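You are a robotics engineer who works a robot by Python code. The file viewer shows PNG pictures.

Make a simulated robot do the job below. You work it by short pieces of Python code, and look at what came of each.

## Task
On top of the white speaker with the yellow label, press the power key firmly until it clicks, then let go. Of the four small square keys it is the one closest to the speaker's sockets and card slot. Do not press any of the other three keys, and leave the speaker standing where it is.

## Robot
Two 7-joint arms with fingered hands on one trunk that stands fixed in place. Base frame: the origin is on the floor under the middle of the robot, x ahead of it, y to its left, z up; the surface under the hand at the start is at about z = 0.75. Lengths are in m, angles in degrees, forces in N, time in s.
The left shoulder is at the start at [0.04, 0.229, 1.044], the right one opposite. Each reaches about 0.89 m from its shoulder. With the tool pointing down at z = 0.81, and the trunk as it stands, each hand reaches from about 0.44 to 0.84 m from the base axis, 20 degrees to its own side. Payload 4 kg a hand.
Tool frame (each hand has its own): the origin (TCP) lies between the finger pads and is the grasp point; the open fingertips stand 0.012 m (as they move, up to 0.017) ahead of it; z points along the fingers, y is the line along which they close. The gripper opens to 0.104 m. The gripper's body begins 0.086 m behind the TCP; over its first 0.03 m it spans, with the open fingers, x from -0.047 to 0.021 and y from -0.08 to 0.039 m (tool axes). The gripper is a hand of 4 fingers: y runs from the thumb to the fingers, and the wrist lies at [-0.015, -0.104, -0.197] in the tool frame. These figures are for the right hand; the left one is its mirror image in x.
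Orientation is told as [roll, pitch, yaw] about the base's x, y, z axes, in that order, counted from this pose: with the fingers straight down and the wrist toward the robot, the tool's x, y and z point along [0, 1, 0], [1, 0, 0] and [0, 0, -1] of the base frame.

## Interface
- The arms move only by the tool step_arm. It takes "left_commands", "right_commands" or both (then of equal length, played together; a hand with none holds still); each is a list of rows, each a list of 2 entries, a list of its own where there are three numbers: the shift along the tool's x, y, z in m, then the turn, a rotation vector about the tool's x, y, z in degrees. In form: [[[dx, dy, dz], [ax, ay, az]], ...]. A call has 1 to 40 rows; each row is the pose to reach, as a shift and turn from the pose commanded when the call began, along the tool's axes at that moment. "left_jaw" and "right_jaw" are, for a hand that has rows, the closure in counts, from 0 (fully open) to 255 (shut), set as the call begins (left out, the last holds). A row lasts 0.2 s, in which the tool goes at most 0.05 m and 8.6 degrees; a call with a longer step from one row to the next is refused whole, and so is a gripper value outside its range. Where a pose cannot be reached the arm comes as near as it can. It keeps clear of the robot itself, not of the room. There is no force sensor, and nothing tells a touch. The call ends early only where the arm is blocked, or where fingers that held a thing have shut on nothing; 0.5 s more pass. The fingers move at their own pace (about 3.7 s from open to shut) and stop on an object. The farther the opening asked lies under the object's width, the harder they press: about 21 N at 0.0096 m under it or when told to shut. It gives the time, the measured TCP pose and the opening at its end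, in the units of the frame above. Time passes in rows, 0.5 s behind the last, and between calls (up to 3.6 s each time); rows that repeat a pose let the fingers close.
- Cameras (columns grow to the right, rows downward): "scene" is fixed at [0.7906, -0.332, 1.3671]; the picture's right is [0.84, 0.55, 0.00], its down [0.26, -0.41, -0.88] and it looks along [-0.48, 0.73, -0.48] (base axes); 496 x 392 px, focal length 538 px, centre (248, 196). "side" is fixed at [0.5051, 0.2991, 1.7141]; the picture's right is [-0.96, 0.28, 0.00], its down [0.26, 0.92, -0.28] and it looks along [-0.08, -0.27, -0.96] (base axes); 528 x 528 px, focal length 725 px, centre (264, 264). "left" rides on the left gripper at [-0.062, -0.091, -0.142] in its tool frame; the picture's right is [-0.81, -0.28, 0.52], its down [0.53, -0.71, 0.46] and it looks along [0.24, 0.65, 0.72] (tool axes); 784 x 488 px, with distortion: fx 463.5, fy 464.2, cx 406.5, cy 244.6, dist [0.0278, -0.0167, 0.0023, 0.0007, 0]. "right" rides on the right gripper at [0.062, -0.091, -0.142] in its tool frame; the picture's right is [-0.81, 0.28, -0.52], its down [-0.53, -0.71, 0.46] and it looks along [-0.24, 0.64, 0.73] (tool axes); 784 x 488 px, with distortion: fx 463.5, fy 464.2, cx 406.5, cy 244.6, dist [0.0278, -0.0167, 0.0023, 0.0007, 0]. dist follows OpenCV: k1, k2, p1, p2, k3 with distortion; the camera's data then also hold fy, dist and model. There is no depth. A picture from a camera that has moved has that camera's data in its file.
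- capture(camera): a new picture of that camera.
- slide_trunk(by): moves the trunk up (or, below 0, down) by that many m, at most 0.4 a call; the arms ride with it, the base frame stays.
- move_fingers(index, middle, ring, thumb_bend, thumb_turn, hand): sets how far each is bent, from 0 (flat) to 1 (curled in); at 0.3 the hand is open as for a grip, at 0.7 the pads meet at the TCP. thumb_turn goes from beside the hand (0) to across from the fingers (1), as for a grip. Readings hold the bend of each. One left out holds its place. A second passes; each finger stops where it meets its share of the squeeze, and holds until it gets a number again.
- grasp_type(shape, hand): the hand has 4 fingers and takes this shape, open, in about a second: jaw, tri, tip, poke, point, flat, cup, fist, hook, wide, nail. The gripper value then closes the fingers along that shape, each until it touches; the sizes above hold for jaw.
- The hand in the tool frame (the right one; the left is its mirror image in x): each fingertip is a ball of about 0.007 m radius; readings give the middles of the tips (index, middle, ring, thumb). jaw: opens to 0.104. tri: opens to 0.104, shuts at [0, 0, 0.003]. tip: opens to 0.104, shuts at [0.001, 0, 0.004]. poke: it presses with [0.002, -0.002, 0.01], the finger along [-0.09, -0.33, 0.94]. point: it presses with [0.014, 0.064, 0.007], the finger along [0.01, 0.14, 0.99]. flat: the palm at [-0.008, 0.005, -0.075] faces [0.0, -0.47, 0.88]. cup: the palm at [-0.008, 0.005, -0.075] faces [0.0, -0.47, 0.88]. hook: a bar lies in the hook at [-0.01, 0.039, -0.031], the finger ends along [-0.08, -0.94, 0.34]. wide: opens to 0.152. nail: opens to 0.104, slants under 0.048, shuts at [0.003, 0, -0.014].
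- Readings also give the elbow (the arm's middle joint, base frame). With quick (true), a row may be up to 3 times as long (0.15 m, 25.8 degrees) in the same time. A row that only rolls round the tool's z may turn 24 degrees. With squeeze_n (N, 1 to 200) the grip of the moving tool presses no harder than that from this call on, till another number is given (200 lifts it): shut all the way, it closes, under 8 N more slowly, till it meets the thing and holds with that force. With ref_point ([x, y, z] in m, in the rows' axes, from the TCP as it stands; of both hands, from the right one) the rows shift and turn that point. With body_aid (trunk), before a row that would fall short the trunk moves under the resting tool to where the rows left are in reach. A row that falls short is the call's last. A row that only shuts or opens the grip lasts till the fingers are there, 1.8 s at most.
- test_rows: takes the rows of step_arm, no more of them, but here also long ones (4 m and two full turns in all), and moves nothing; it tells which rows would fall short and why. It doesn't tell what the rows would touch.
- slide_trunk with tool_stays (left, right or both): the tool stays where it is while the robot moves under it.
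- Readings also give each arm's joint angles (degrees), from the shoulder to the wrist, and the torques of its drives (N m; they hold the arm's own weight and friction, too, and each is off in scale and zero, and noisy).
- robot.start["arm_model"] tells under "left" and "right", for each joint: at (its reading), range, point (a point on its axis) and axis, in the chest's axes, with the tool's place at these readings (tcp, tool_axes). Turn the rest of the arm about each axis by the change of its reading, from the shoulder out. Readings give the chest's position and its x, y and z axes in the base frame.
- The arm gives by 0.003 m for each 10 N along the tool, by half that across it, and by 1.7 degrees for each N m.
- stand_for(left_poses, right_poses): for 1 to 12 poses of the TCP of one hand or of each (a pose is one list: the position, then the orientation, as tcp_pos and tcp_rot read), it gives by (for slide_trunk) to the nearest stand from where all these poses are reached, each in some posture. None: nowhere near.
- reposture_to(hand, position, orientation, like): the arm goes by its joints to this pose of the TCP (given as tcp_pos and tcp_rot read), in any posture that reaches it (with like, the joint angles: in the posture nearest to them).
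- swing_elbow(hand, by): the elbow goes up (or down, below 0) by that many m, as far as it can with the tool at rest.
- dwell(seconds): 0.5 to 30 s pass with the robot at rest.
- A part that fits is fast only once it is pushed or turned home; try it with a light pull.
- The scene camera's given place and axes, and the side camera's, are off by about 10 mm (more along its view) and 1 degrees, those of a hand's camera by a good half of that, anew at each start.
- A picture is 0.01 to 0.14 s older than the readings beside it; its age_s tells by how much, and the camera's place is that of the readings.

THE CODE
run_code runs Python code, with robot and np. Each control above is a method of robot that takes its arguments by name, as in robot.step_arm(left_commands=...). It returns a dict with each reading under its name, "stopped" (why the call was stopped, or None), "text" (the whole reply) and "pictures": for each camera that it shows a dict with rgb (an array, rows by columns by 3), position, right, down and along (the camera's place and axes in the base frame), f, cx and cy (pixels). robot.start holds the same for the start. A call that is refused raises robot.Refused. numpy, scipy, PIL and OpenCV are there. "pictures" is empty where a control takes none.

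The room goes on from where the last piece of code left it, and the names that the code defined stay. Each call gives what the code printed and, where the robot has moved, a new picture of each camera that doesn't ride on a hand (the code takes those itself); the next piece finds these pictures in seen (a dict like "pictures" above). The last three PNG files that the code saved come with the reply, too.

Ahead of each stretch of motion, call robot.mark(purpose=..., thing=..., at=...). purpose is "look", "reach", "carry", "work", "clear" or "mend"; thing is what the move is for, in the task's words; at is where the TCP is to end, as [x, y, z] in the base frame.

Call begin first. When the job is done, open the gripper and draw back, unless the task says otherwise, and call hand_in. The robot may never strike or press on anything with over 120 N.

Request:
begin()

```text
The code runs in /workdir/runs/start0.
time_s: 0.0
left_tcp_pos: [0.3948, 0.4139, 1.1107]
left_tcp_rot: [0.1, 0.0, 0.1]
left_grip_width: 0.1035
left_shape: jaw
left_bend: [0.3, 0.3, 0.3, 0.3, 0.97]
left_fingertips: [[-0.0065, 0.0578, 0.0024], [0.0111, 0.0592, 0.004], [0.0283, 0.06, 0.0], [-0.0005, -0.0594, 0.002]]
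left_joint angles: [13.2, 102.1, 29.4, 115.1, 101.6, -89.2, 30.4]
left_joint torques: [7.78, 14.17, 6.7, -2.56, -0.47, 0.62, 0.2]
left_elbow: [0.0452, 0.5612, 1.1331]
right_tcp_pos: [0.5629, -0.064, 1.063]
right_tcp_rot: [-0.1, 0.0, -0.2]
right_grip_width: 0.1037
right_shape: jaw
right_bend: [0.3, 0.3, 0.3, 0.3, 0.97]
right_fingertips: [[0.0057, 0.0582, 0.0039], [-0.0115, 0.0591, 0.0044], [-0.0279, 0.0583, -0.0001], [0.0004, -0.0591, 0.0024]]
right_joint angles: [106.5, 26.1, -73.3, 96.8, -108.2, 98.9, -113.6]
right_joint torques: [28.4, -0.52, 9.9, 0.0, -0.61, -0.41, -0.08]
right_elbow: [0.3461, -0.3587, 1.1426]
trunk travel left (down, up): [-0.249, 0.258]
chest position: [0.0142, -0.0002, 1.0439]
chest axes: [[0.9999, -0.0003, -0.0134], [0.0003, 1.0, 0.0], [0.0134, 0.0, 0.9999]]
at 0 s; pictures: scene, side
```

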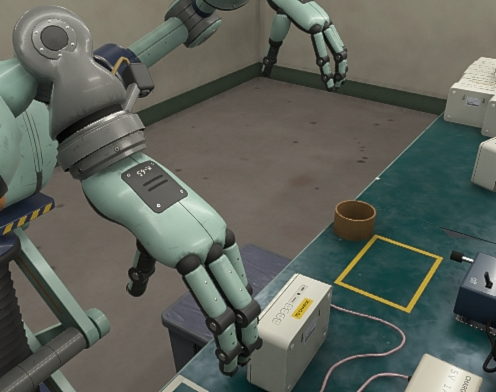

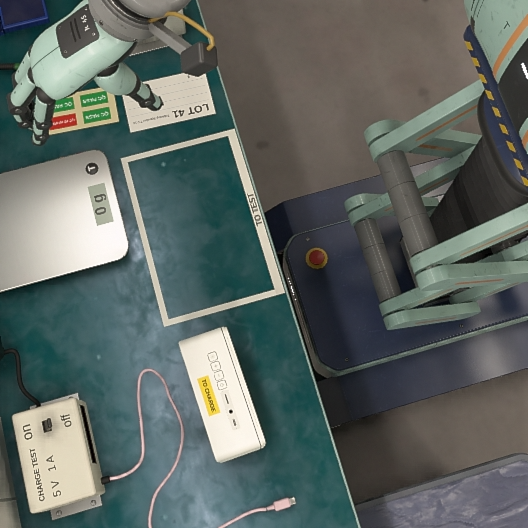

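```python
from PIL import Image
import cv2
print(robot.start.keys())
P=robot.start['pictures']
for k,v in P.items():
    print(k,{a:b for a,b in v.items() if a!='rgb'})
def crop(p,box,s,name):
    im=Image.fromarray(p['rgb']).crop(box); im=im.resize((im.width*s,im.height*s),Image.BICUBIC); im.save(name)
crop(P['side'],(170,315,280,475),7,'a.png')
crop(P['scene'],(240,262,350,392),8,'b.png')
print(robot.start['arm_model'])
for c in ['left','right']:
    r=robot.capture(camera=c); p=r['pictures'][c]; globals()['p_'+c]=p
    print({a:b for a,b in p.items() if a!='rgb'})
Image.fromarray(np.vstack([p_left['rgb'],p_right['rgb']])).save('c.png')
```

```text
dict_keys(['stopped', 'text', 'time_s', 'left_tcp_pos', 'left_tcp_rot', 'left_grip_width', 'left_shape', 'left_bend', 'left_fingertips', 'left_joint angles', 'left_joint torques', 'left_elbow', 'right_tcp_pos', 'right_tcp_rot', 'right_grip_width', 'right_shape', 'right_bend', 'right_fingertips', 'right_joint angles', 'right_joint torques', 'right_elbow', 'trunk travel left (down, up)', 'chest position', 'chest axes', 'pictures', 'arm_model'])
scene {'position': array([ 0.7906, -0.332 ,  1.3671]), 'right': array([0.8374, 0.5465, 0.    ]), 'down': array([ 0.2646, -0.4055, -0.875 ]), 'along': array([-0.4782,  0.7327, -0.4842]), 'f': 538.5, 'cx': 248.0, 'cy': 196.0, 'age_s': 0.115}
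right {'position': array([ 4.7390e-01, -1.1000e-03,  1.2066e+00]), 'right': array([ 0.2749, -0.8096,  0.5186]), 'down': array([-0.714 , -0.5331, -0.4538]), 'along': array([ 0.6438, -0.2456, -0.7247]), 'f': 463.5, 'cx': 406.5, 'cy': 244.6, 'fy': 464.2, 'dist': array([ 0.0278, -0.0167,  0.0023,  0.0007,  0.    ]), 'model': 'radial', 'age_s': 0.116}
left {'position': array([0.303 , 0.3512, 1.2515]), 'right': array([-0.2754, -0.8087, -0.5196]), 'down': array([-0.7127,  0.5346, -0.4542]), 'along': array([ 0.6452,  0.2452, -0.7236]), 'f': 463.5, 'cx': 406.5, 'cy': 244.6, 'fy': 464.2, 'dist': array([ 0.0278, -0.0167,  0.0023,  0.0007,  0.    ]), 'model': 'radial', 'age_s': 0.099}
side {'position': array([0.5051, 0.2991, 1.7141]), 'right': array([-0.9614,  0.2752,  0.    ]), 'down': array([ 0.2642,  0.9227, -0.2806]), 'along': array([-0.0772, -0.2698, -0.9598]), 'f': 725.3, 'cx': 264.0, 'cy': 264.0, 'age_s': 0.093}
{'left': {'at': [13.18, 102.06, 29.36, 115.08, 101.64, -89.21, 30.39], 'range': [[-66.0, 170.0], [-23.0, 147.0], [-147.0, 147.0], [2.0, 144.0], [-164.0, 164.0], [-115.0, 115.0], [-172.0, 172.0]], 'point': [[0.026, 0.1579, 0.0007], [0.026, 0.2289, 0.0007], [0.0208, 0.3299, 0.0217], [0.0308, 0.5627, 0.0911], [0.1078, 0.5371, 0.1585], [0.2543, 0.4282, 0.2713], [0.2885, 0.4283, 0.2283]], 'axis': [[0.0, -1.0, 0.0], [0.9705, 0.0, 0.2411], [0.0504, -0.9779, -0.2028], [0.6813, 0.1821, -0.709], [-0.6828, 0.5073, -0.5258], [-0.3959, -0.8617, -0.3173], [-0.6235, -0.0015, 0.7819]], 'slides': [False, False, False, False, False, False, False], 'tcp': [0.3641, 0.4136, 0.077], 'tool_axes': [[0.0004, 1.0, 0.0022], [0.9996, -0.0004, 0.0274], [0.0274, 0.0022, -0.9996]]}, 'right': {'at': [106.55, 26.14, -73.28, 96.8, -108.23, 98.88, -113.56], 'range': [[-66.0, 170.0], [-23.0, 147.0], [-147.0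, 147.0], [2.0, 144.0], [-164.0, 164.0], [-115.0, 115.0], [-172.0, 172.0]], 'point': [[0.026, -0.158, 0.0007], [0.026, -0.2289, 0.0007], [0.1146, -0.2745, 0.0283], [0.3309, -0.3546, 0.1049], [0.3795, -0.2733, 0.1514], [0.4253, -0.079, 0.2298], [0.4595, -0.0791, 0.1868]], 'axis': [[0.0, -1.0, 0.0], [0.2976, 0.0, -0.9547], [0.857, -0.4406, 0.2672], [-0.406, -0.2583, 0.8766], [0.2135, 0.9059, 0.3658], [-0.717, 0.3996, -0.5712], [0.6227, -0.0012, -0.7825]], 'slides': [False, False, False, False, False, False, False], 'tcp': [0.5349, -0.0643, 0.0354], 'tool_axes': [[0.0007, 1.0, -0.001], [0.9997, -0.0007, 0.0264], [0.0264, -0.001, -0.9997]]}}
{'position': array([0.303 , 0.3512, 1.2515]), 'right': array([-0.2754, -0.8087, -0.5196]), 'down': array([-0.7127,  0.5346, -0.4542]), 'along': array([ 0.6452,  0.2452, -0.7236]), 'f': 463.5, 'cx': 406.5, 'cy': 244.6, 'fy': 464.2, 'dist': array([ 0.0278, -0.0167,  0.0023,  0.0007,  0.    ]), 'model': 'radial', 'age_s': 0.099}
{'position': array([ 4.7390e-01, -1.1000e-03,  1.2066e+00]), 'right': array([ 0.2749, -0.8096,  0.5186]), 'down': array([-0.714 , -0.5331, -0.4538]), 'along': array([ 0.6438, -0.2456, -0.7247]), 'f': 463.5, 'cx': 406.5, 'cy': 244.6, 'fy': 464.2, 'dist': array([ 0.0278, -0.0167,  0.0023,  0.0007,  0.    ]), 'model': 'radial', 'age_s': 0.116}
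at 0 s; pictures: a.png, b.png, c.png
```

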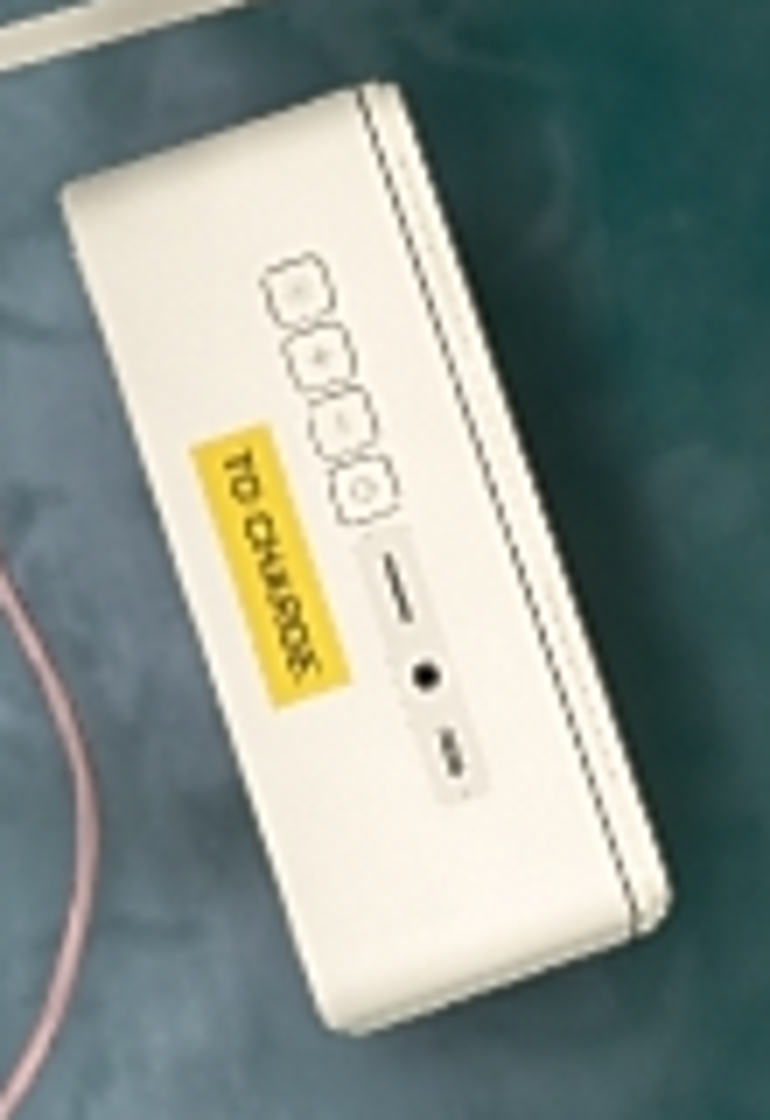

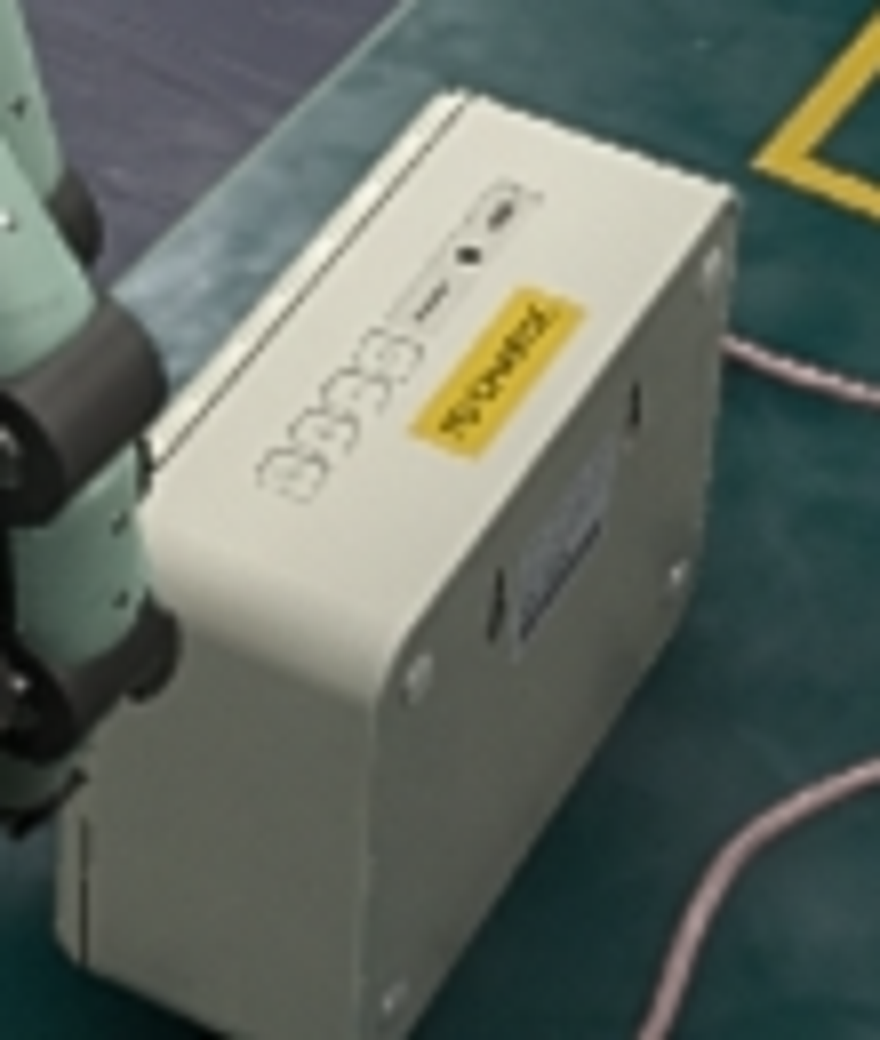

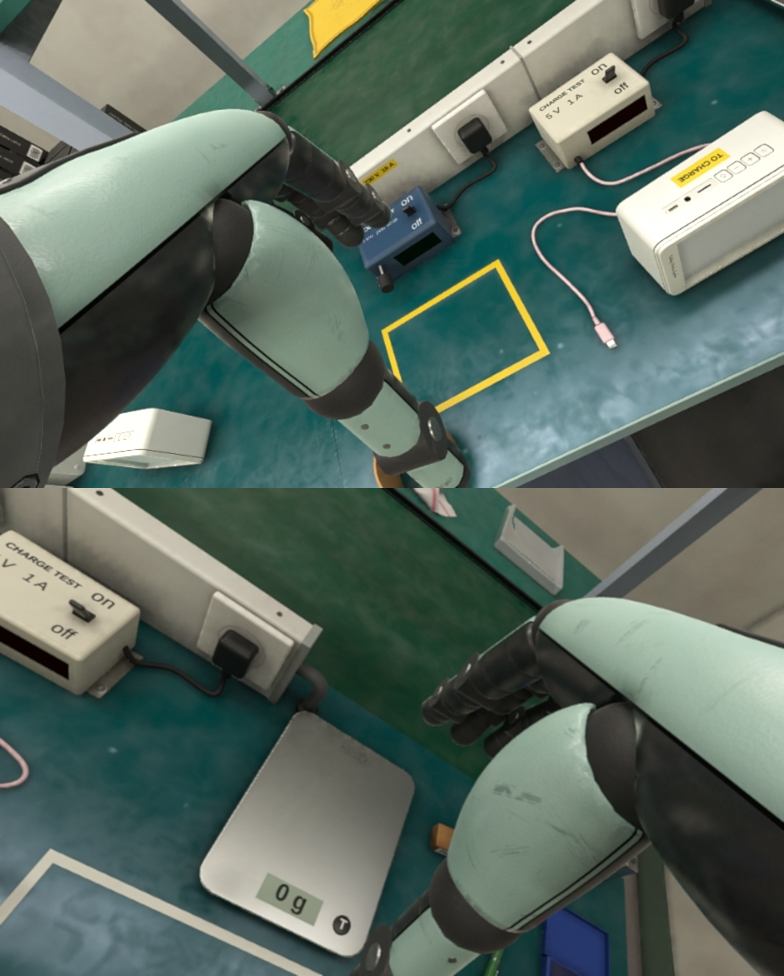

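```python
crop(p_left,(610,100,784,300),6,'a.png')
def ray(p,u,v):
    if 'dist' in p:
        K=np.array([[p['f'],0,p['cx']],[0,p['fy'],p['cy']],[0,0,1]])
        x,y=cv2.undistortPoints(np.array([[[u,v]]],float),K,np.array(p['dist']))[0,0]
    else:
        x,y=(u-p['cx'])/p['f'],(v-p['cy'])/p['f']
    d=p['along']+x*p['right']+y*p['down']; return np.array(p['position']),d/np.linalg.norm(d)
def proj(p,X):
    d=np.array(X)-p['position']; c=np.array([d@p['right'],d@p['down'],d@p['along']])
    if 'dist' in p:
        K=np.array([[p['f'],0,p['cx']],[0,p['fy'],p['cy']],[0,0,1]])
        return cv2.projectPoints(c[None],np.zeros(3),np.zeros(3),K,np.array(p['dist']))[0][0,0]
    return np.array([p['cx']+p['f']*c[0]/c[2],p['cy']+p['f']*c[1]/c[2]])
def tri(rs):
    A=sum(np.eye(3)-np.outer(d,d) for o,d in rs); b=sum((np.eye(3)-np.outer(d,d))@o for o,d in rs)
    X=np.linalg.solve(A,b); return X,[np.linalg.norm(np.cross(X-o,d)) for o,d in rs]
rs=[ray(P['side'],222,385),ray(P['scene'],288.75,306.6),ray(p_left,723,177)]
print(tri(rs)); print(tri(rs[:2])); print(tri(rs[1:])); print(tri(rs[::2]))
```

```text
(array([0.52095314, 0.19484099, 0.86048954]), [np.float64(0.008124097791537657), np.float64(0.005017208223684613), np.float64(0.008968980135007572)])
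(array([0.52203631, 0.18742959, 0.86871447]), [np.float64(0.0022242772428125762), np.float64(0.0022242772428126023)])
(array([0.51775636, 0.20100838, 0.85864381]), [np.float64(0.004890802323845282), np.float64(0.004890802323845386)])
(array([0.52745389, 0.19167879, 0.84460949]), [np.float64(0.00700101325348506), np.float64(0.007001013253484995)])
at 0 s; pictures: a.png
```

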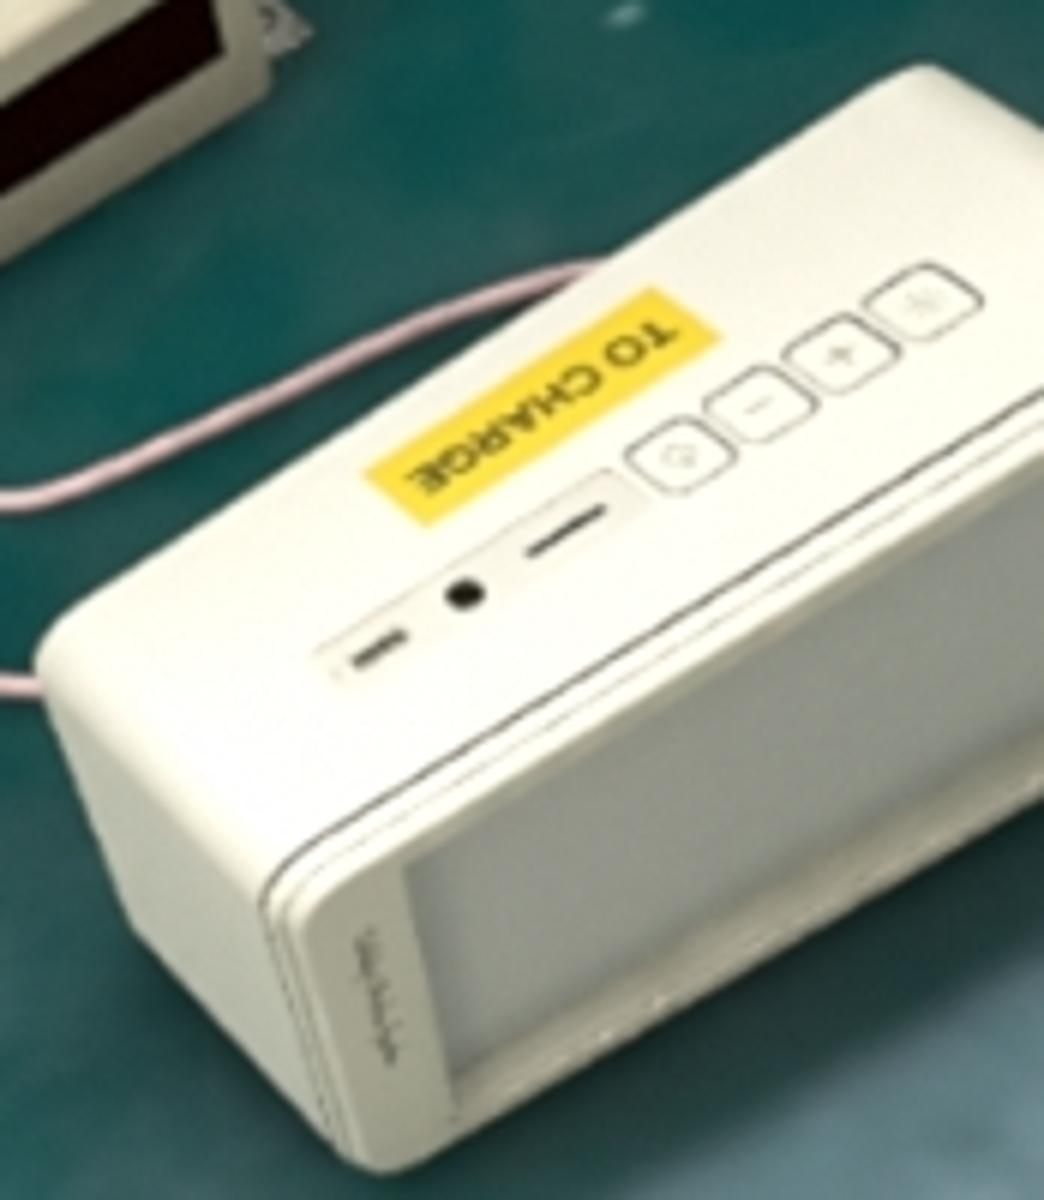

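```python
from scipy.spatial.transform import Rotation as Rot
R0=np.array([[0,1,0],[1,0,0],[0,0,-1.]]).T
def Rof(rpy): return Rot.from_euler('xyz',rpy,degrees=True).as_matrix()@R0
cmd_p=np.array(robot.start['left_tcp_pos']); cmd_R=Rof(robot.start['left_tcp_rot'])
def rows_to(p,R=None,n=8,smooth=True):
    if R is None: R=cmd_R
    d=cmd_R.T@(np.array(p)-cmd_p); w=Rot.from_matrix(cmd_R.T@R).as_rotvec(degrees=True)
    out=[]
    for i in range(1,n+1):
        s=i/n
        if smooth: s=0.5*s+0.5*(3*s*s-2*s**3)
        out.append([(d*s).tolist(),(w*s).tolist()])
    return out
def show(r):
    for k in ['stopped','time_s','left_tcp_pos','left_tcp_rot','left_bend','left_fingertips','left_joint angles','left_joint torques','chest position']: print(k,r.get(k))
print(robot.test_rows(left_commands=rows_to([0.523,0.197,0.86],n=8))['text'])
views=[(p_left,robot.start)]
```

```text
every row is in reach
left fingertips at the last pose, as now bent (base frame): [[0.578, 0.191, 0.857], [0.579, 0.208, 0.856], [0.58, 0.225, 0.86], [0.461, 0.197, 0.857]]
at 0 s; pictures: scene, side
```

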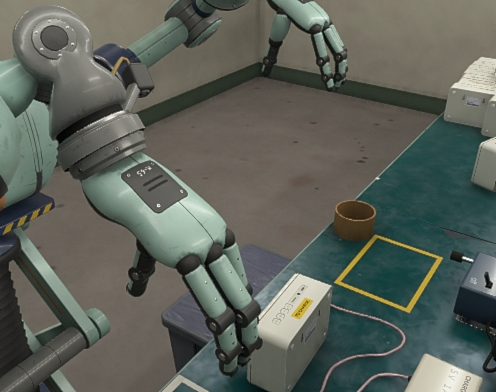

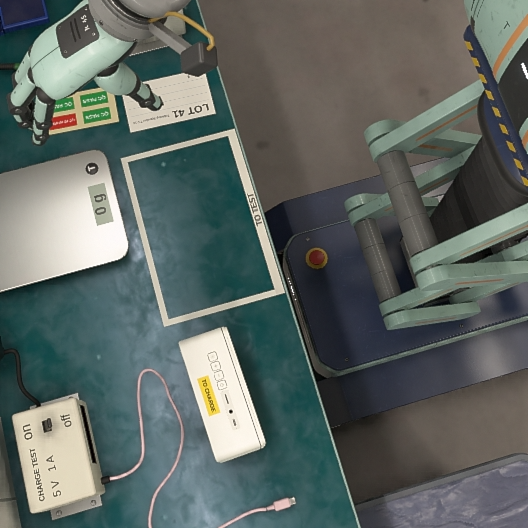

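```python
robot.mark(purpose="reach",thing="power key of the white speaker with the yellow label",at=[0.523,0.197,0.885])
r=robot.grasp_type(shape="poke",hand="left"); show(r)
def go(p,R=None,n=8,smooth=True,extra=0,**kw):
    global cmd_p,cmd_R
    rows=rows_to(p,R,n,smooth); rows+= [rows[-1]]*extra
    r=robot.step_arm(left_commands=rows,**kw)
    cmd_p=np.array(p,float)
    if R is not None: cmd_R=R
    show(r); return r
r=go([0.495,0.24,0.965],n=8)
r=robot.capture(camera='left'); p1=r['pictures']['left']; views.append((p1,r))
print({a:b for a,b in p1.items() if a!='rgb'}); print(r['text'])
Image.fromarray(p1['rgb']).resize((1568,976),Image.BICUBIC).save('a.png')
```

```text
stopped None
time_s 1.6
left_tcp_pos [0.3949, 0.4134, 1.1103]
left_tcp_rot [0.2, 0.0, 0.0]
left_bend [0.68, 0.92, 0.92, 1.0, 0.94]
left_fingertips [[-0.0015, 0.006, 0.0051], [0.0091, -0.0033, -0.0451], [0.0251, -0.0065, -0.0503], [-0.0118, 0.0022, -0.0381]]
left_joint angles [13.3, 102.2, 29.2, 115.2, 101.7, -89.1, 30.5]
left_joint torques [7.65, 14.13, 7.08, -3.05, -0.5, 0.55, 0.2]
chest position [0.0142, -0.0001, 1.0439]
stopped None
time_s 4.5
left_tcp_pos [0.4923, 0.2424, 0.9643]
left_tcp_rot [0.1, 0.0, 0.1]
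left_bend [0.71, 0.93, 0.95, 1.0, 1.0]
left_fingertips [[-0.002, 0.0008, 0.0029], [0.0089, -0.0031, -0.0468], [0.025, -0.0064, -0.0555], [-0.0064, -0.0023, -0.0411]]
left_joint angles [-23.8, 131.5, 33.3, 125.9, 85.5, -51.6, 69.5]
left_joint torques [13.66, 6.78, 6.35, -3.29, -0.58, 0.18, 0.12]
chest position [0.0144, -0.0002, 1.0438]
{'position': array([0.4016, 0.179 , 1.1054]), 'right': array([-0.276 , -0.81  , -0.5174]), 'down': array([-0.7129,  0.5336, -0.4549]), 'along': array([ 0.6446,  0.2433, -0.7248]), 'f': 463.5, 'cx': 406.5, 'cy': 244.6, 'fy': 464.2, 'dist': array([ 0.0278, -0.0167,  0.0023,  0.0007,  0.    ]), 'model': 'radial', 'age_s': 0.117}
taken
at 5 s; pictures: scene, side, a.png
```

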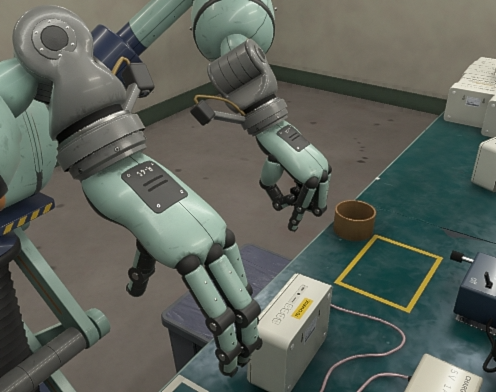

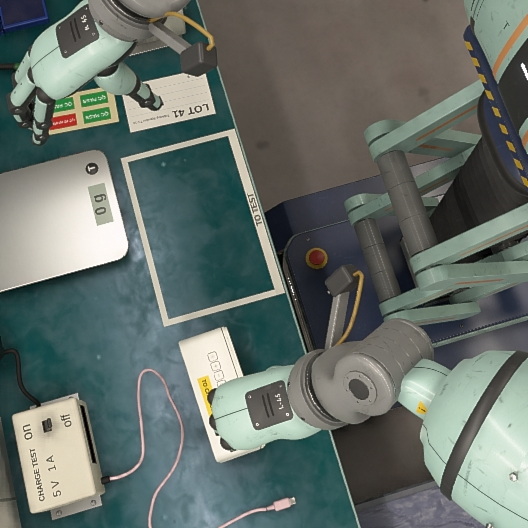

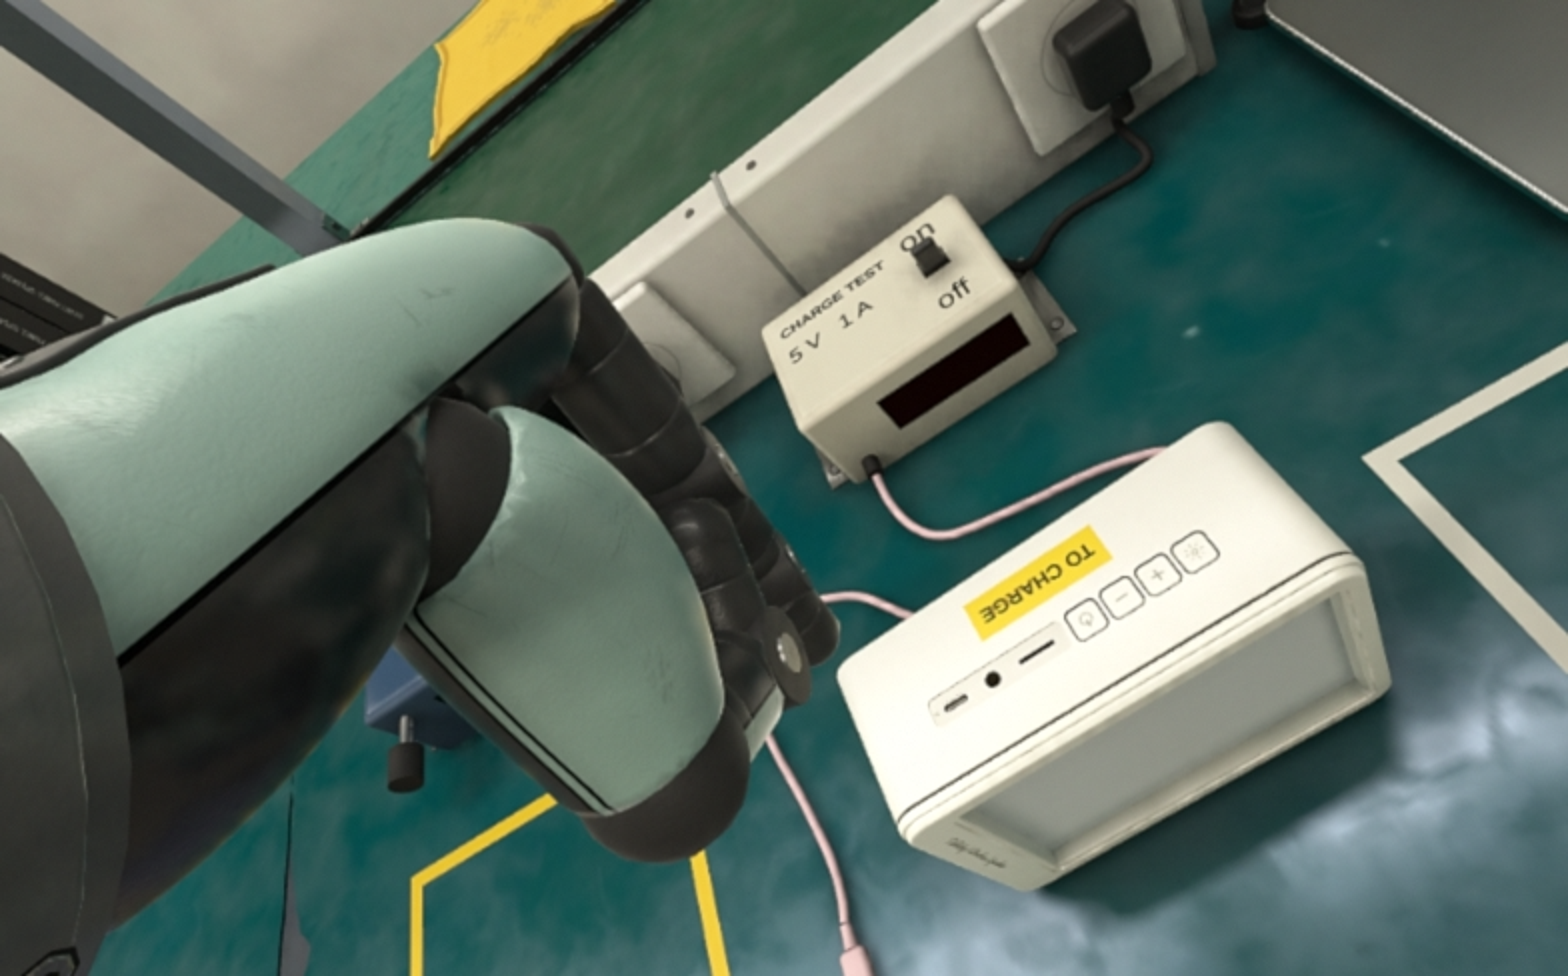

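```python
print(r.keys())
r=robot.capture(camera='left'); p1b=r['pictures']['left']; print(p1b['position'],p1b['along'],p1b['right'])
crop(p1b,(440,245,630,385),7,'a.png')
crop(p1b,(360,260,450,370),9,'b.png')
print(tri([ray(p_left,610+680/6-.5,100+456/6-.5),ray(p1,1087/2-.5,619/2-.5)]))
print(tri([ray(p_left,610+465/6-.5,100+594/6-.5),ray(p1,993/2-.5,680/2-.5)]))
tip=np.array([0.4934,0.2417,0.9646])+cmd_R@np.array([-0.002,0.0008,0.0029]); print(proj(p1,tip), proj(seen['scene'],tip))
crop(seen['scene'],(255,165,345,330),7,'c.png')
S1=seen
```

```text
dict_keys(['stopped', 'text', 'taken', 'pictures'])
[0.4016 0.179  1.1054] [ 0.6446  0.2433 -0.7248] [-0.276  -0.81   -0.5174]
(array([0.52695395, 0.20037425, 0.8523017 ]), [np.float64(1.4594016267633224e-05), np.float64(1.459401626782058e-05)])
(array([0.52484049, 0.23311108, 0.85246212]), [np.float64(0.00010538185201200481), np.float64(0.00010538185201203144)])
[405.52613539 327.27642792] [293.69902586 227.64069036]
at 5 s; pictures: a.png, b.png, c.png
```

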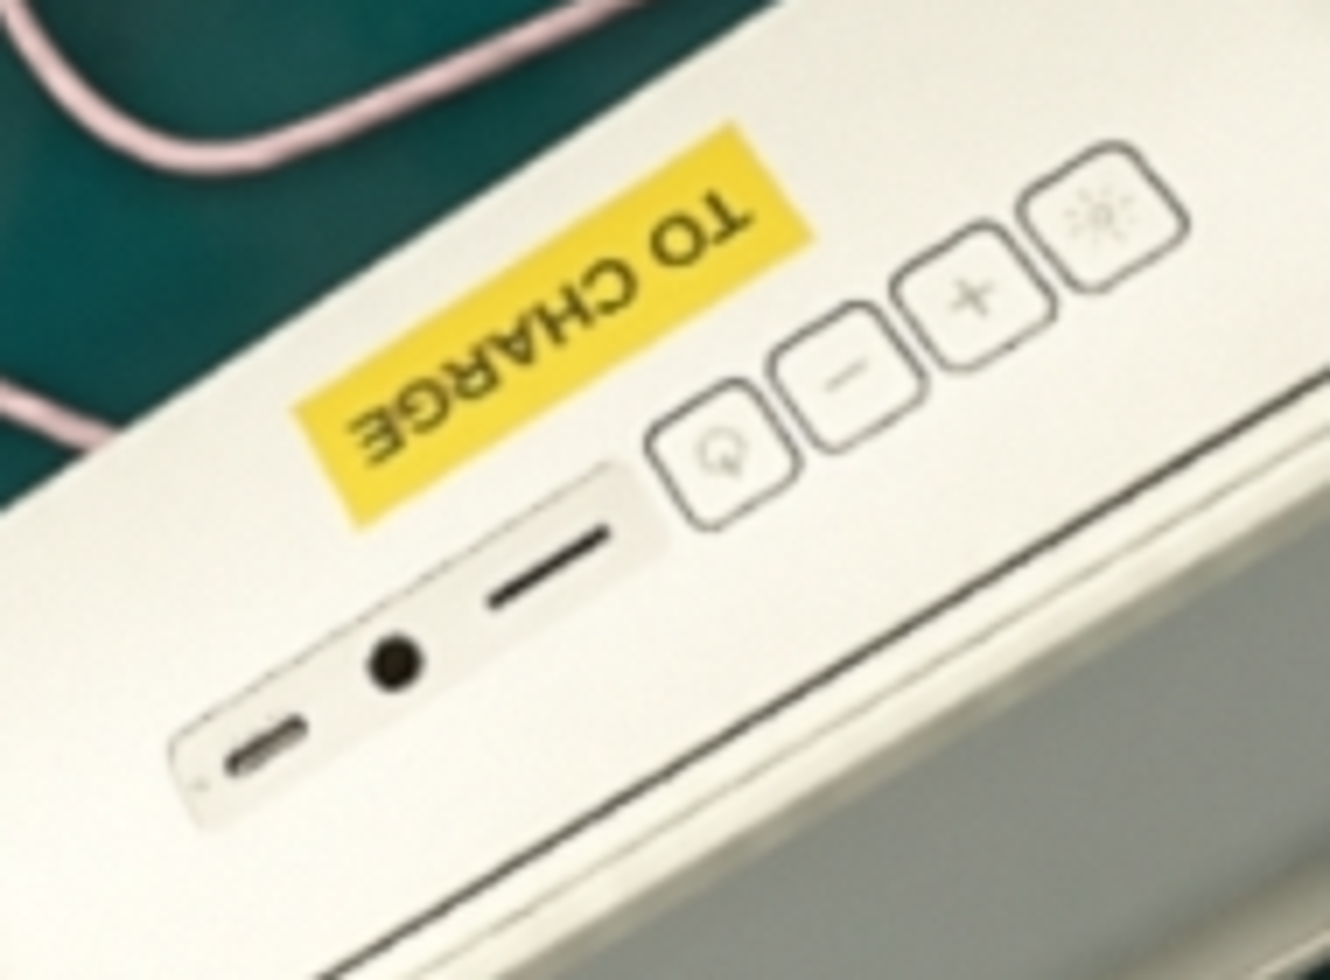

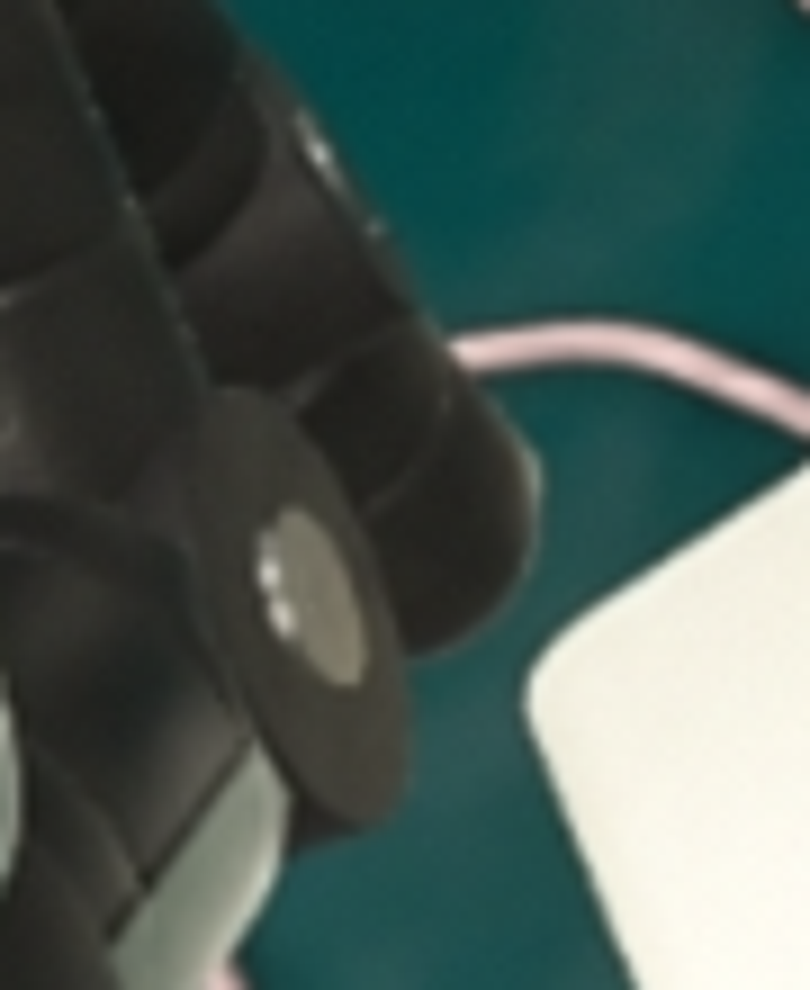

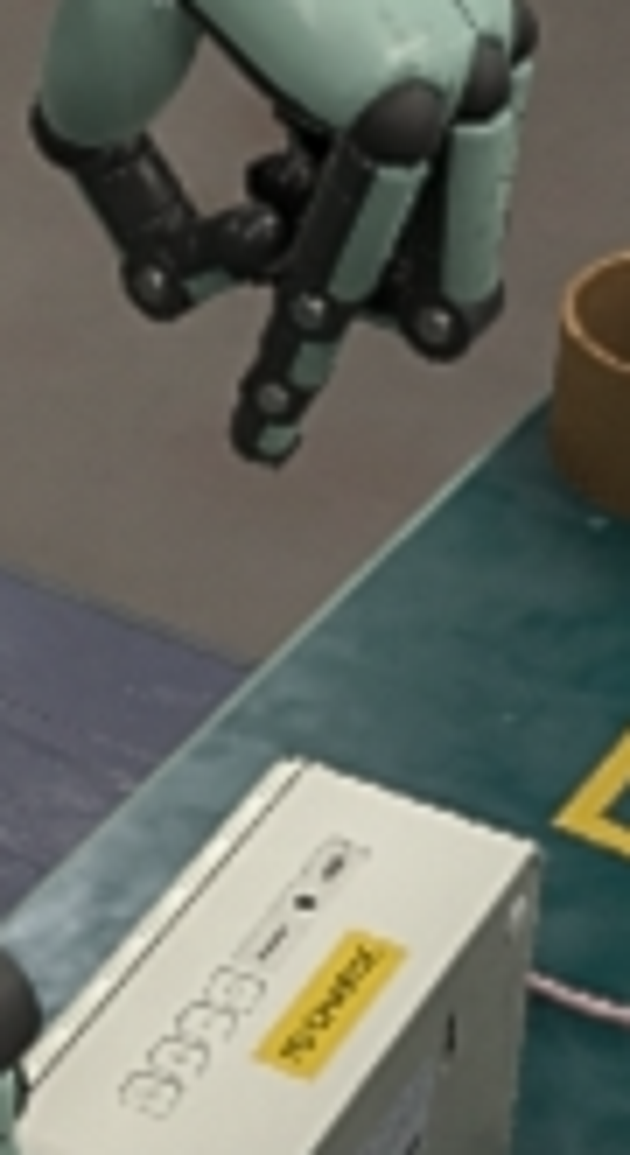

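```python
from scipy.optimize import least_squares
names=['k1','k2','k3','k4','jack','slot','usb','TOf','TOk','GEk','GEf']
def pts(o,s,l): return {n:(o[0]+u/s-.5,o[1]+v/s-.5) for n,(u,v) in zip(names,l) if u is not None}
obs=[('side',P['side'],pts((170,315),7,[(364,490),(342,423),(320,357),(298,290),(426,677),(397,588),(450,752),(190,446),(268,421),(353,684),(275,711)])),
('scene',P['scene'],pts((240,262),8,[(390,357),(358,394),(324,432),(289,473),(469,256),(432,303),(502,216),(476,461),(408,433),(522,285),(587,309)])),
('left',p_left,pts((610,100),6,[(680,456),(759,406),(840,354),(923,302),(465,594),(566,531),(380,649),(655,285),(724,337),(425,528),(361,472)])),
('left',p1,pts((440,245),7,[(722,453),(846,376),(972,297),(1102,216),(395,662),(548,567),(266,746),(733,119),(817,239),(359,532),(290,408)]))]
Rs=Rof(robot.start['left_tcp_rot'])
def camR(p): return np.array([p['right'],p['down'],p['along']]).T
R_tc=Rs.T@camR(p_left); t_tc=Rs.T@(p_left['position']-np.array(robot.start['left_tcp_pos'])); print(t_tc)
def tcp_of(p):
    R=camR(p)@R_tc.T; return p['position']-R@t_tc,R
def tipw(p,t):
    o,R=tcp_of(p); return o+R@np.array(t)
t1=tipw(p1,[-0.002,0.0003,0.003]); print(tcp_of(p1)[0],t1)
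known=[('left',p1,t1,(401.7,316.2),1.5),('scene',P['scene'],t1,(255+265/7-.5,165+432/7-.5),0.6)]
def adj(p,e):
    R=camR(p); R2=R@Rot.from_rotvec(e[3:]).as_matrix(); q=dict(p); q['position']=p['position']+R@e[:3]; q['right'],q['down'],q['along']=R2.T; return q
def BA():
    ci={'left':0,'scene':1,'side':2}; nl=[id(p) for c,p,o in obs if c=='left']
    def res(x):
        E=x[:18].reshape(3,6); X=x[18:18+22].reshape(-1,2); z=x[40]; N=x[41:].reshape(-1,6); out=[]
        for c,p,o in obs:
            q=adj(p,E[ci[c]]+(N[nl.index(id(p))] if c=='left' else 0))
            for n,uv in o.items(): out+=list((proj(q,[*X[names.index(n)],z])-uv)/0.4)
        for c,p,T,uv,s in known: out+=list((proj(adj(p,E[ci[c]]),T)-uv)/s)
        sg=np.array([.006,.006,.012,.012,.012,.012])
        out+=list(E[0]/sg/.55)+list(E[1]/sg)+list(E[2]/sg)+list((N/np.array([.0004]*3+[.001]*3)).ravel())
        return np.array(out)
    x0=np.r_[np.zeros(18),np.tile([.52,.2],11),.855,np.zeros(6*len(nl))]
    s=least_squares(res,x0,x_scale=.001); C=np.linalg.inv(s.jac.T@s.jac); sd=np.sqrt(np.diag(C))
    print('cost',s.cost,len(s.fun)); print(s.x[:18].reshape(3,6).round(4)); print(dict(zip(names,s.x[18:40].reshape(-1,2).round(4).tolist())),s.x[40],'sd',sd[18:20],sd[40])
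    for c,p,T,uv,_ in known: print(c,proj(adj(p,s.x[:18].reshape(3,6)[ci[c]]),T)-uv)
    return s.x
x=BA()
```

```text
[-0.06229385 -0.09190929 -0.14090894]
[0.49329863 0.24132858 0.96436847] [0.4935995  0.23932694 0.9613699 ]
cost 11.539676177360207 122
[[ 0.0018  0.0025 -0.0104 -0.0027  0.0026  0.0001]
 [ 0.0044  0.002   0.0023 -0.0015 -0.0044 -0.0132]
 [ 0.0028  0.0017 -0.0028 -0.0075  0.0098  0.0007]]
{'k1': [0.5165, 0.1975], 'k2': [0.517, 0.1858], 'k3': [0.5176, 0.174], 'k4': [0.5181, 0.1621], 'jack': [0.5146, 0.23], 'slot': [0.5153, 0.2147], 'usb': [0.5138, 0.2432], 'TOf': [0.5427, 0.1823], 'TOk': [0.5291, 0.1819], 'GEk': [0.5267, 0.2278], 'GEf': [0.5404, 0.2284]} 0.8578992640462612 sd [0.00094774 0.00101705] 0.0014201274666322385
left [-0.22626869  0.15094298]
scene [-0.16875342  0.07332129]
at 5 s; pictures: none, as the robot has not moved
```

```python
robot.mark(purpose="reach",thing="power key of the white speaker with the yellow label",at=[0.517,0.1995,0.888])
r2=go([0.517,0.1995,0.888],n=5)
p2=robot.capture(camera='left')['pictures']['left']; print(tcp_of(p2))
Image.fromarray(p2['rgb']).save('c.png')
crop(p2,(340,270,540,420),7,'a.png')
s2=robot.capture(camera='scene')['pictures']['scene']
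crop(s2,(255,250,335,335),12,'b.png')
```

```text
stopped None
time_s 6.0
left_tcp_pos [0.5133, 0.1992, 0.8877]
left_tcp_rot [0.2, 0.0, 0.1]
left_bend [0.71, 0.93, 0.95, 1.0, 1.0]
left_fingertips [[-0.002, 0.0008, 0.0029], [0.0089, -0.0031, -0.0468], [0.025, -0.0064, -0.0555], [-0.0064, -0.0023, -0.0411]]
left_joint angles [-42.4, 135.9, 41.1, 125.4, 68.9, -52.3, 85.3]
left_joint torques [16.0, 3.83, 6.61, -2.78, -0.65, 0.19, 0.22]
chest position [0.0139, 0.0002, 1.0433]
(array([0.51586687, 0.19990783, 0.88809437]), array([[-5.76324484e-04,  1.00007437e+00, -9.47860198e-05],
       [ 9.99922592e-01,  5.40891569e-04,  3.32901833e-03],
       [ 3.30995108e-03, -1.47659222e-04, -9.99924126e-01]]))
at 6 s; pictures: scene, side, c.png, a.png, b.png
```

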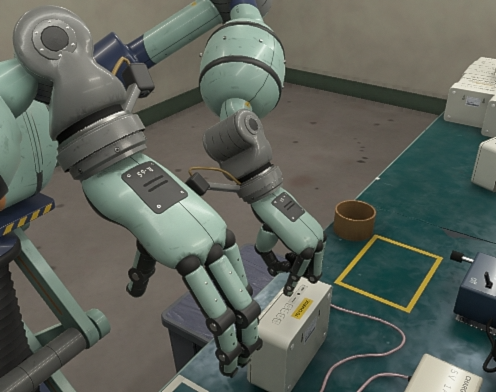

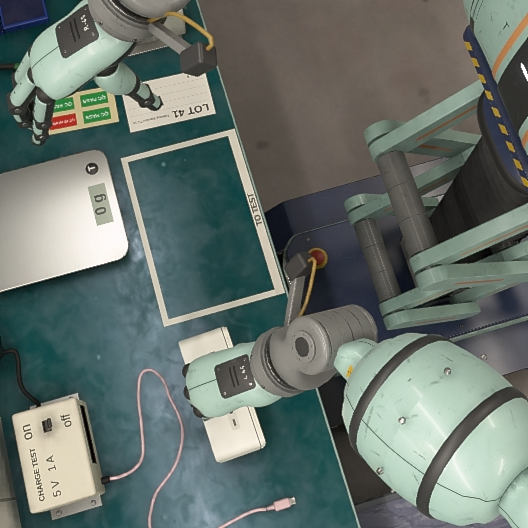

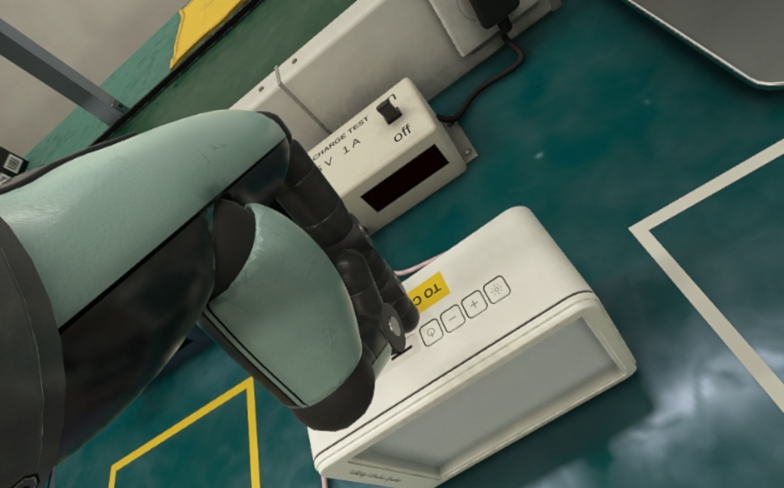

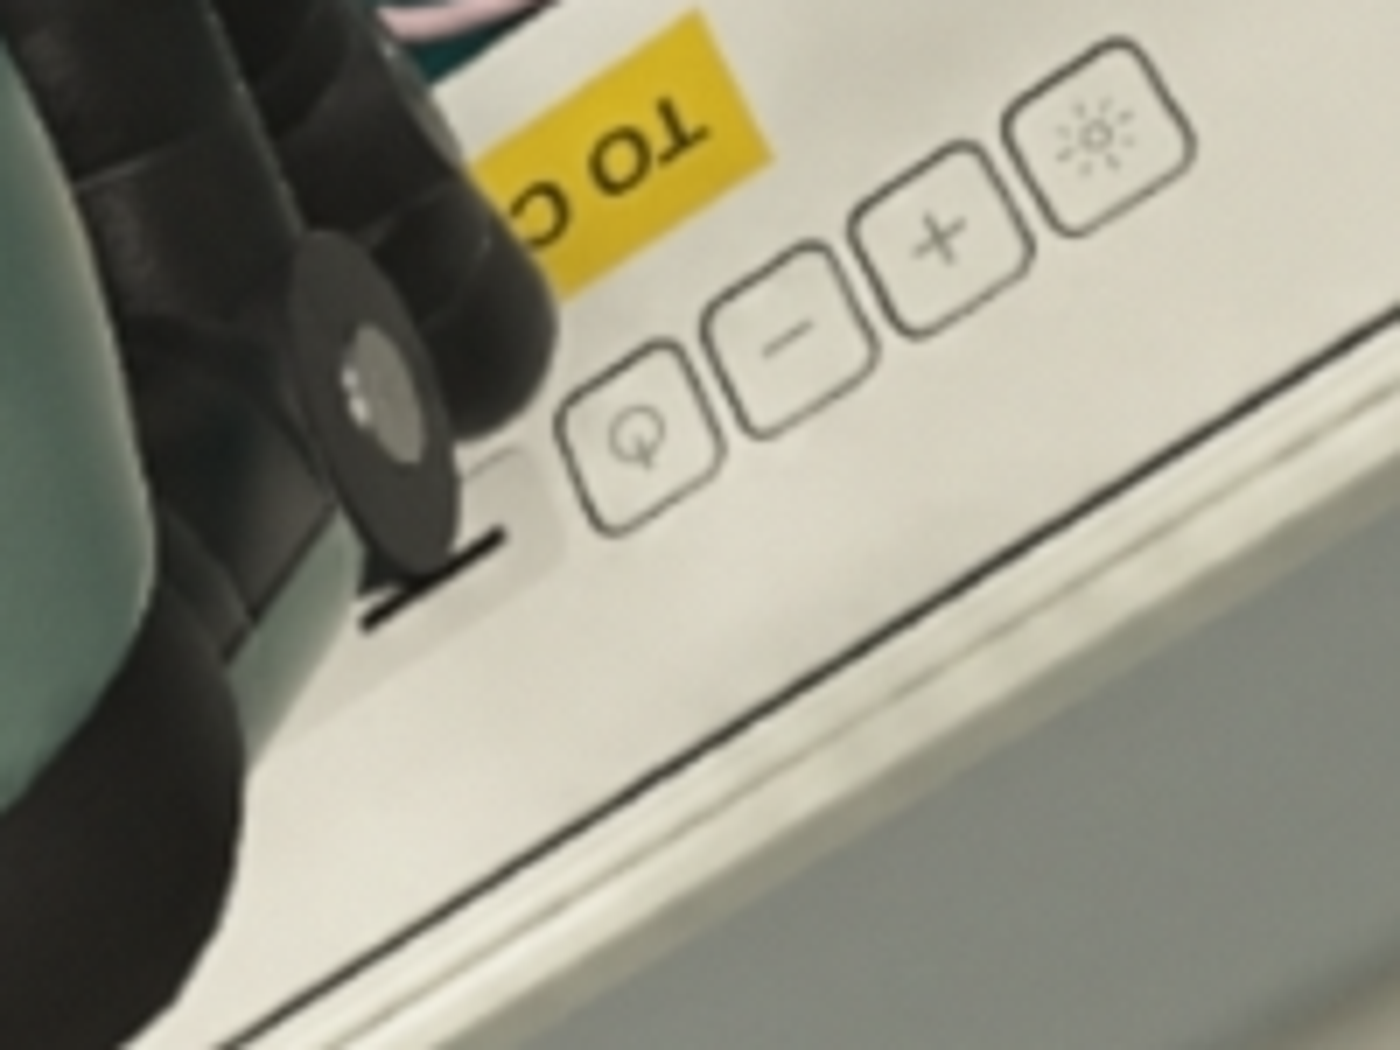

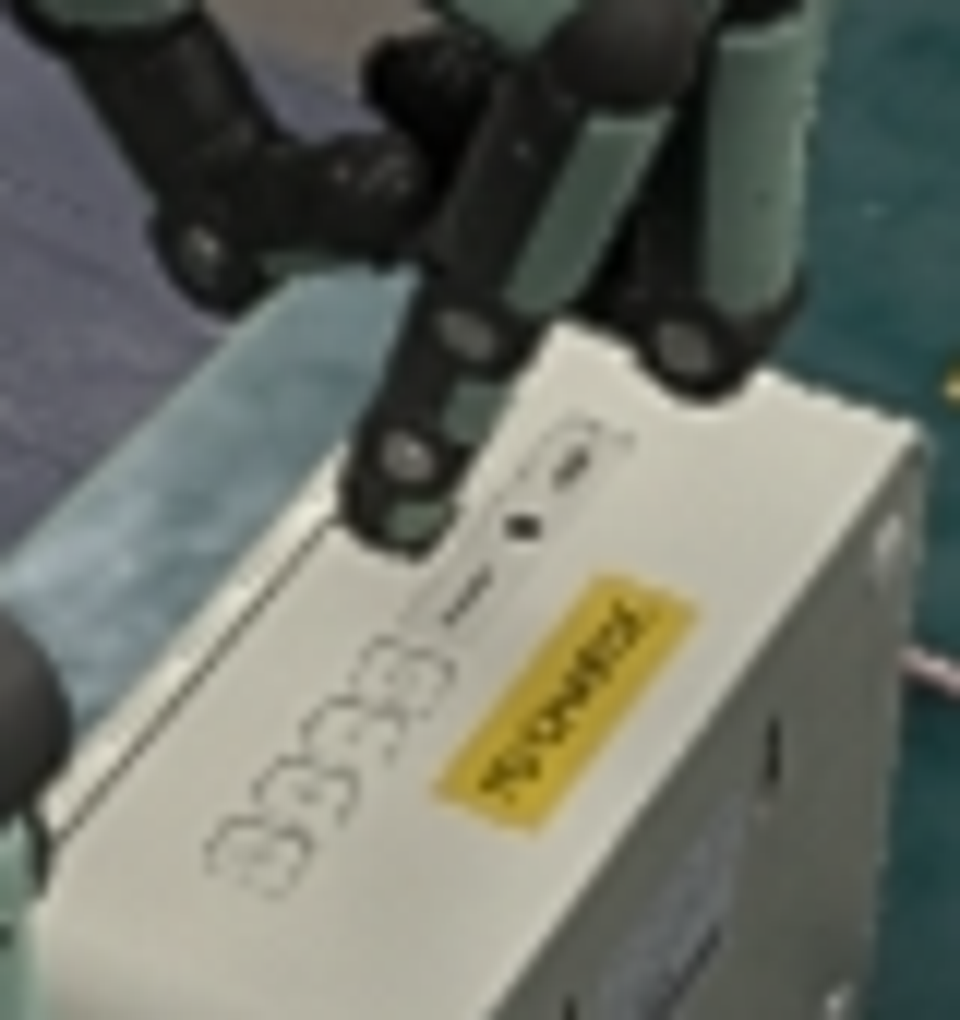

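```python
p2b=robot.capture(camera='left')['pictures']['left']; print(tcp_of(p2b)[0],tcp_of(p2)[0])
g=lambda p:cv2.cvtColor(p['rgb'],cv2.COLOR_RGB2GRAY).astype(np.float32)
print(cv2.phaseCorrelate(g(p2)[265:355,422:520],g(p2b)[265:355,422:520],cv2.createHanningWindow((98,90),cv2.CV_32F)))
crop(p2b,(340,270,540,420),7,'a.png')
ss=[robot.capture(camera='scene')['pictures']['scene'] for i in range(4)]
s2=dict(ss[0]); s2['rgb']=np.mean([s['rgb'] for s in ss],0).astype(np.uint8)
crop(s2,(268,272,318,328),18,'b.png')
```

```text
[0.51586687 0.19990783 0.88809437] [0.51586687 0.19990783 0.88809437]
((-0.011747850622533917, -0.003379293104757153), 0.9610339783032735)
at 6 s; pictures: a.png, b.png
```

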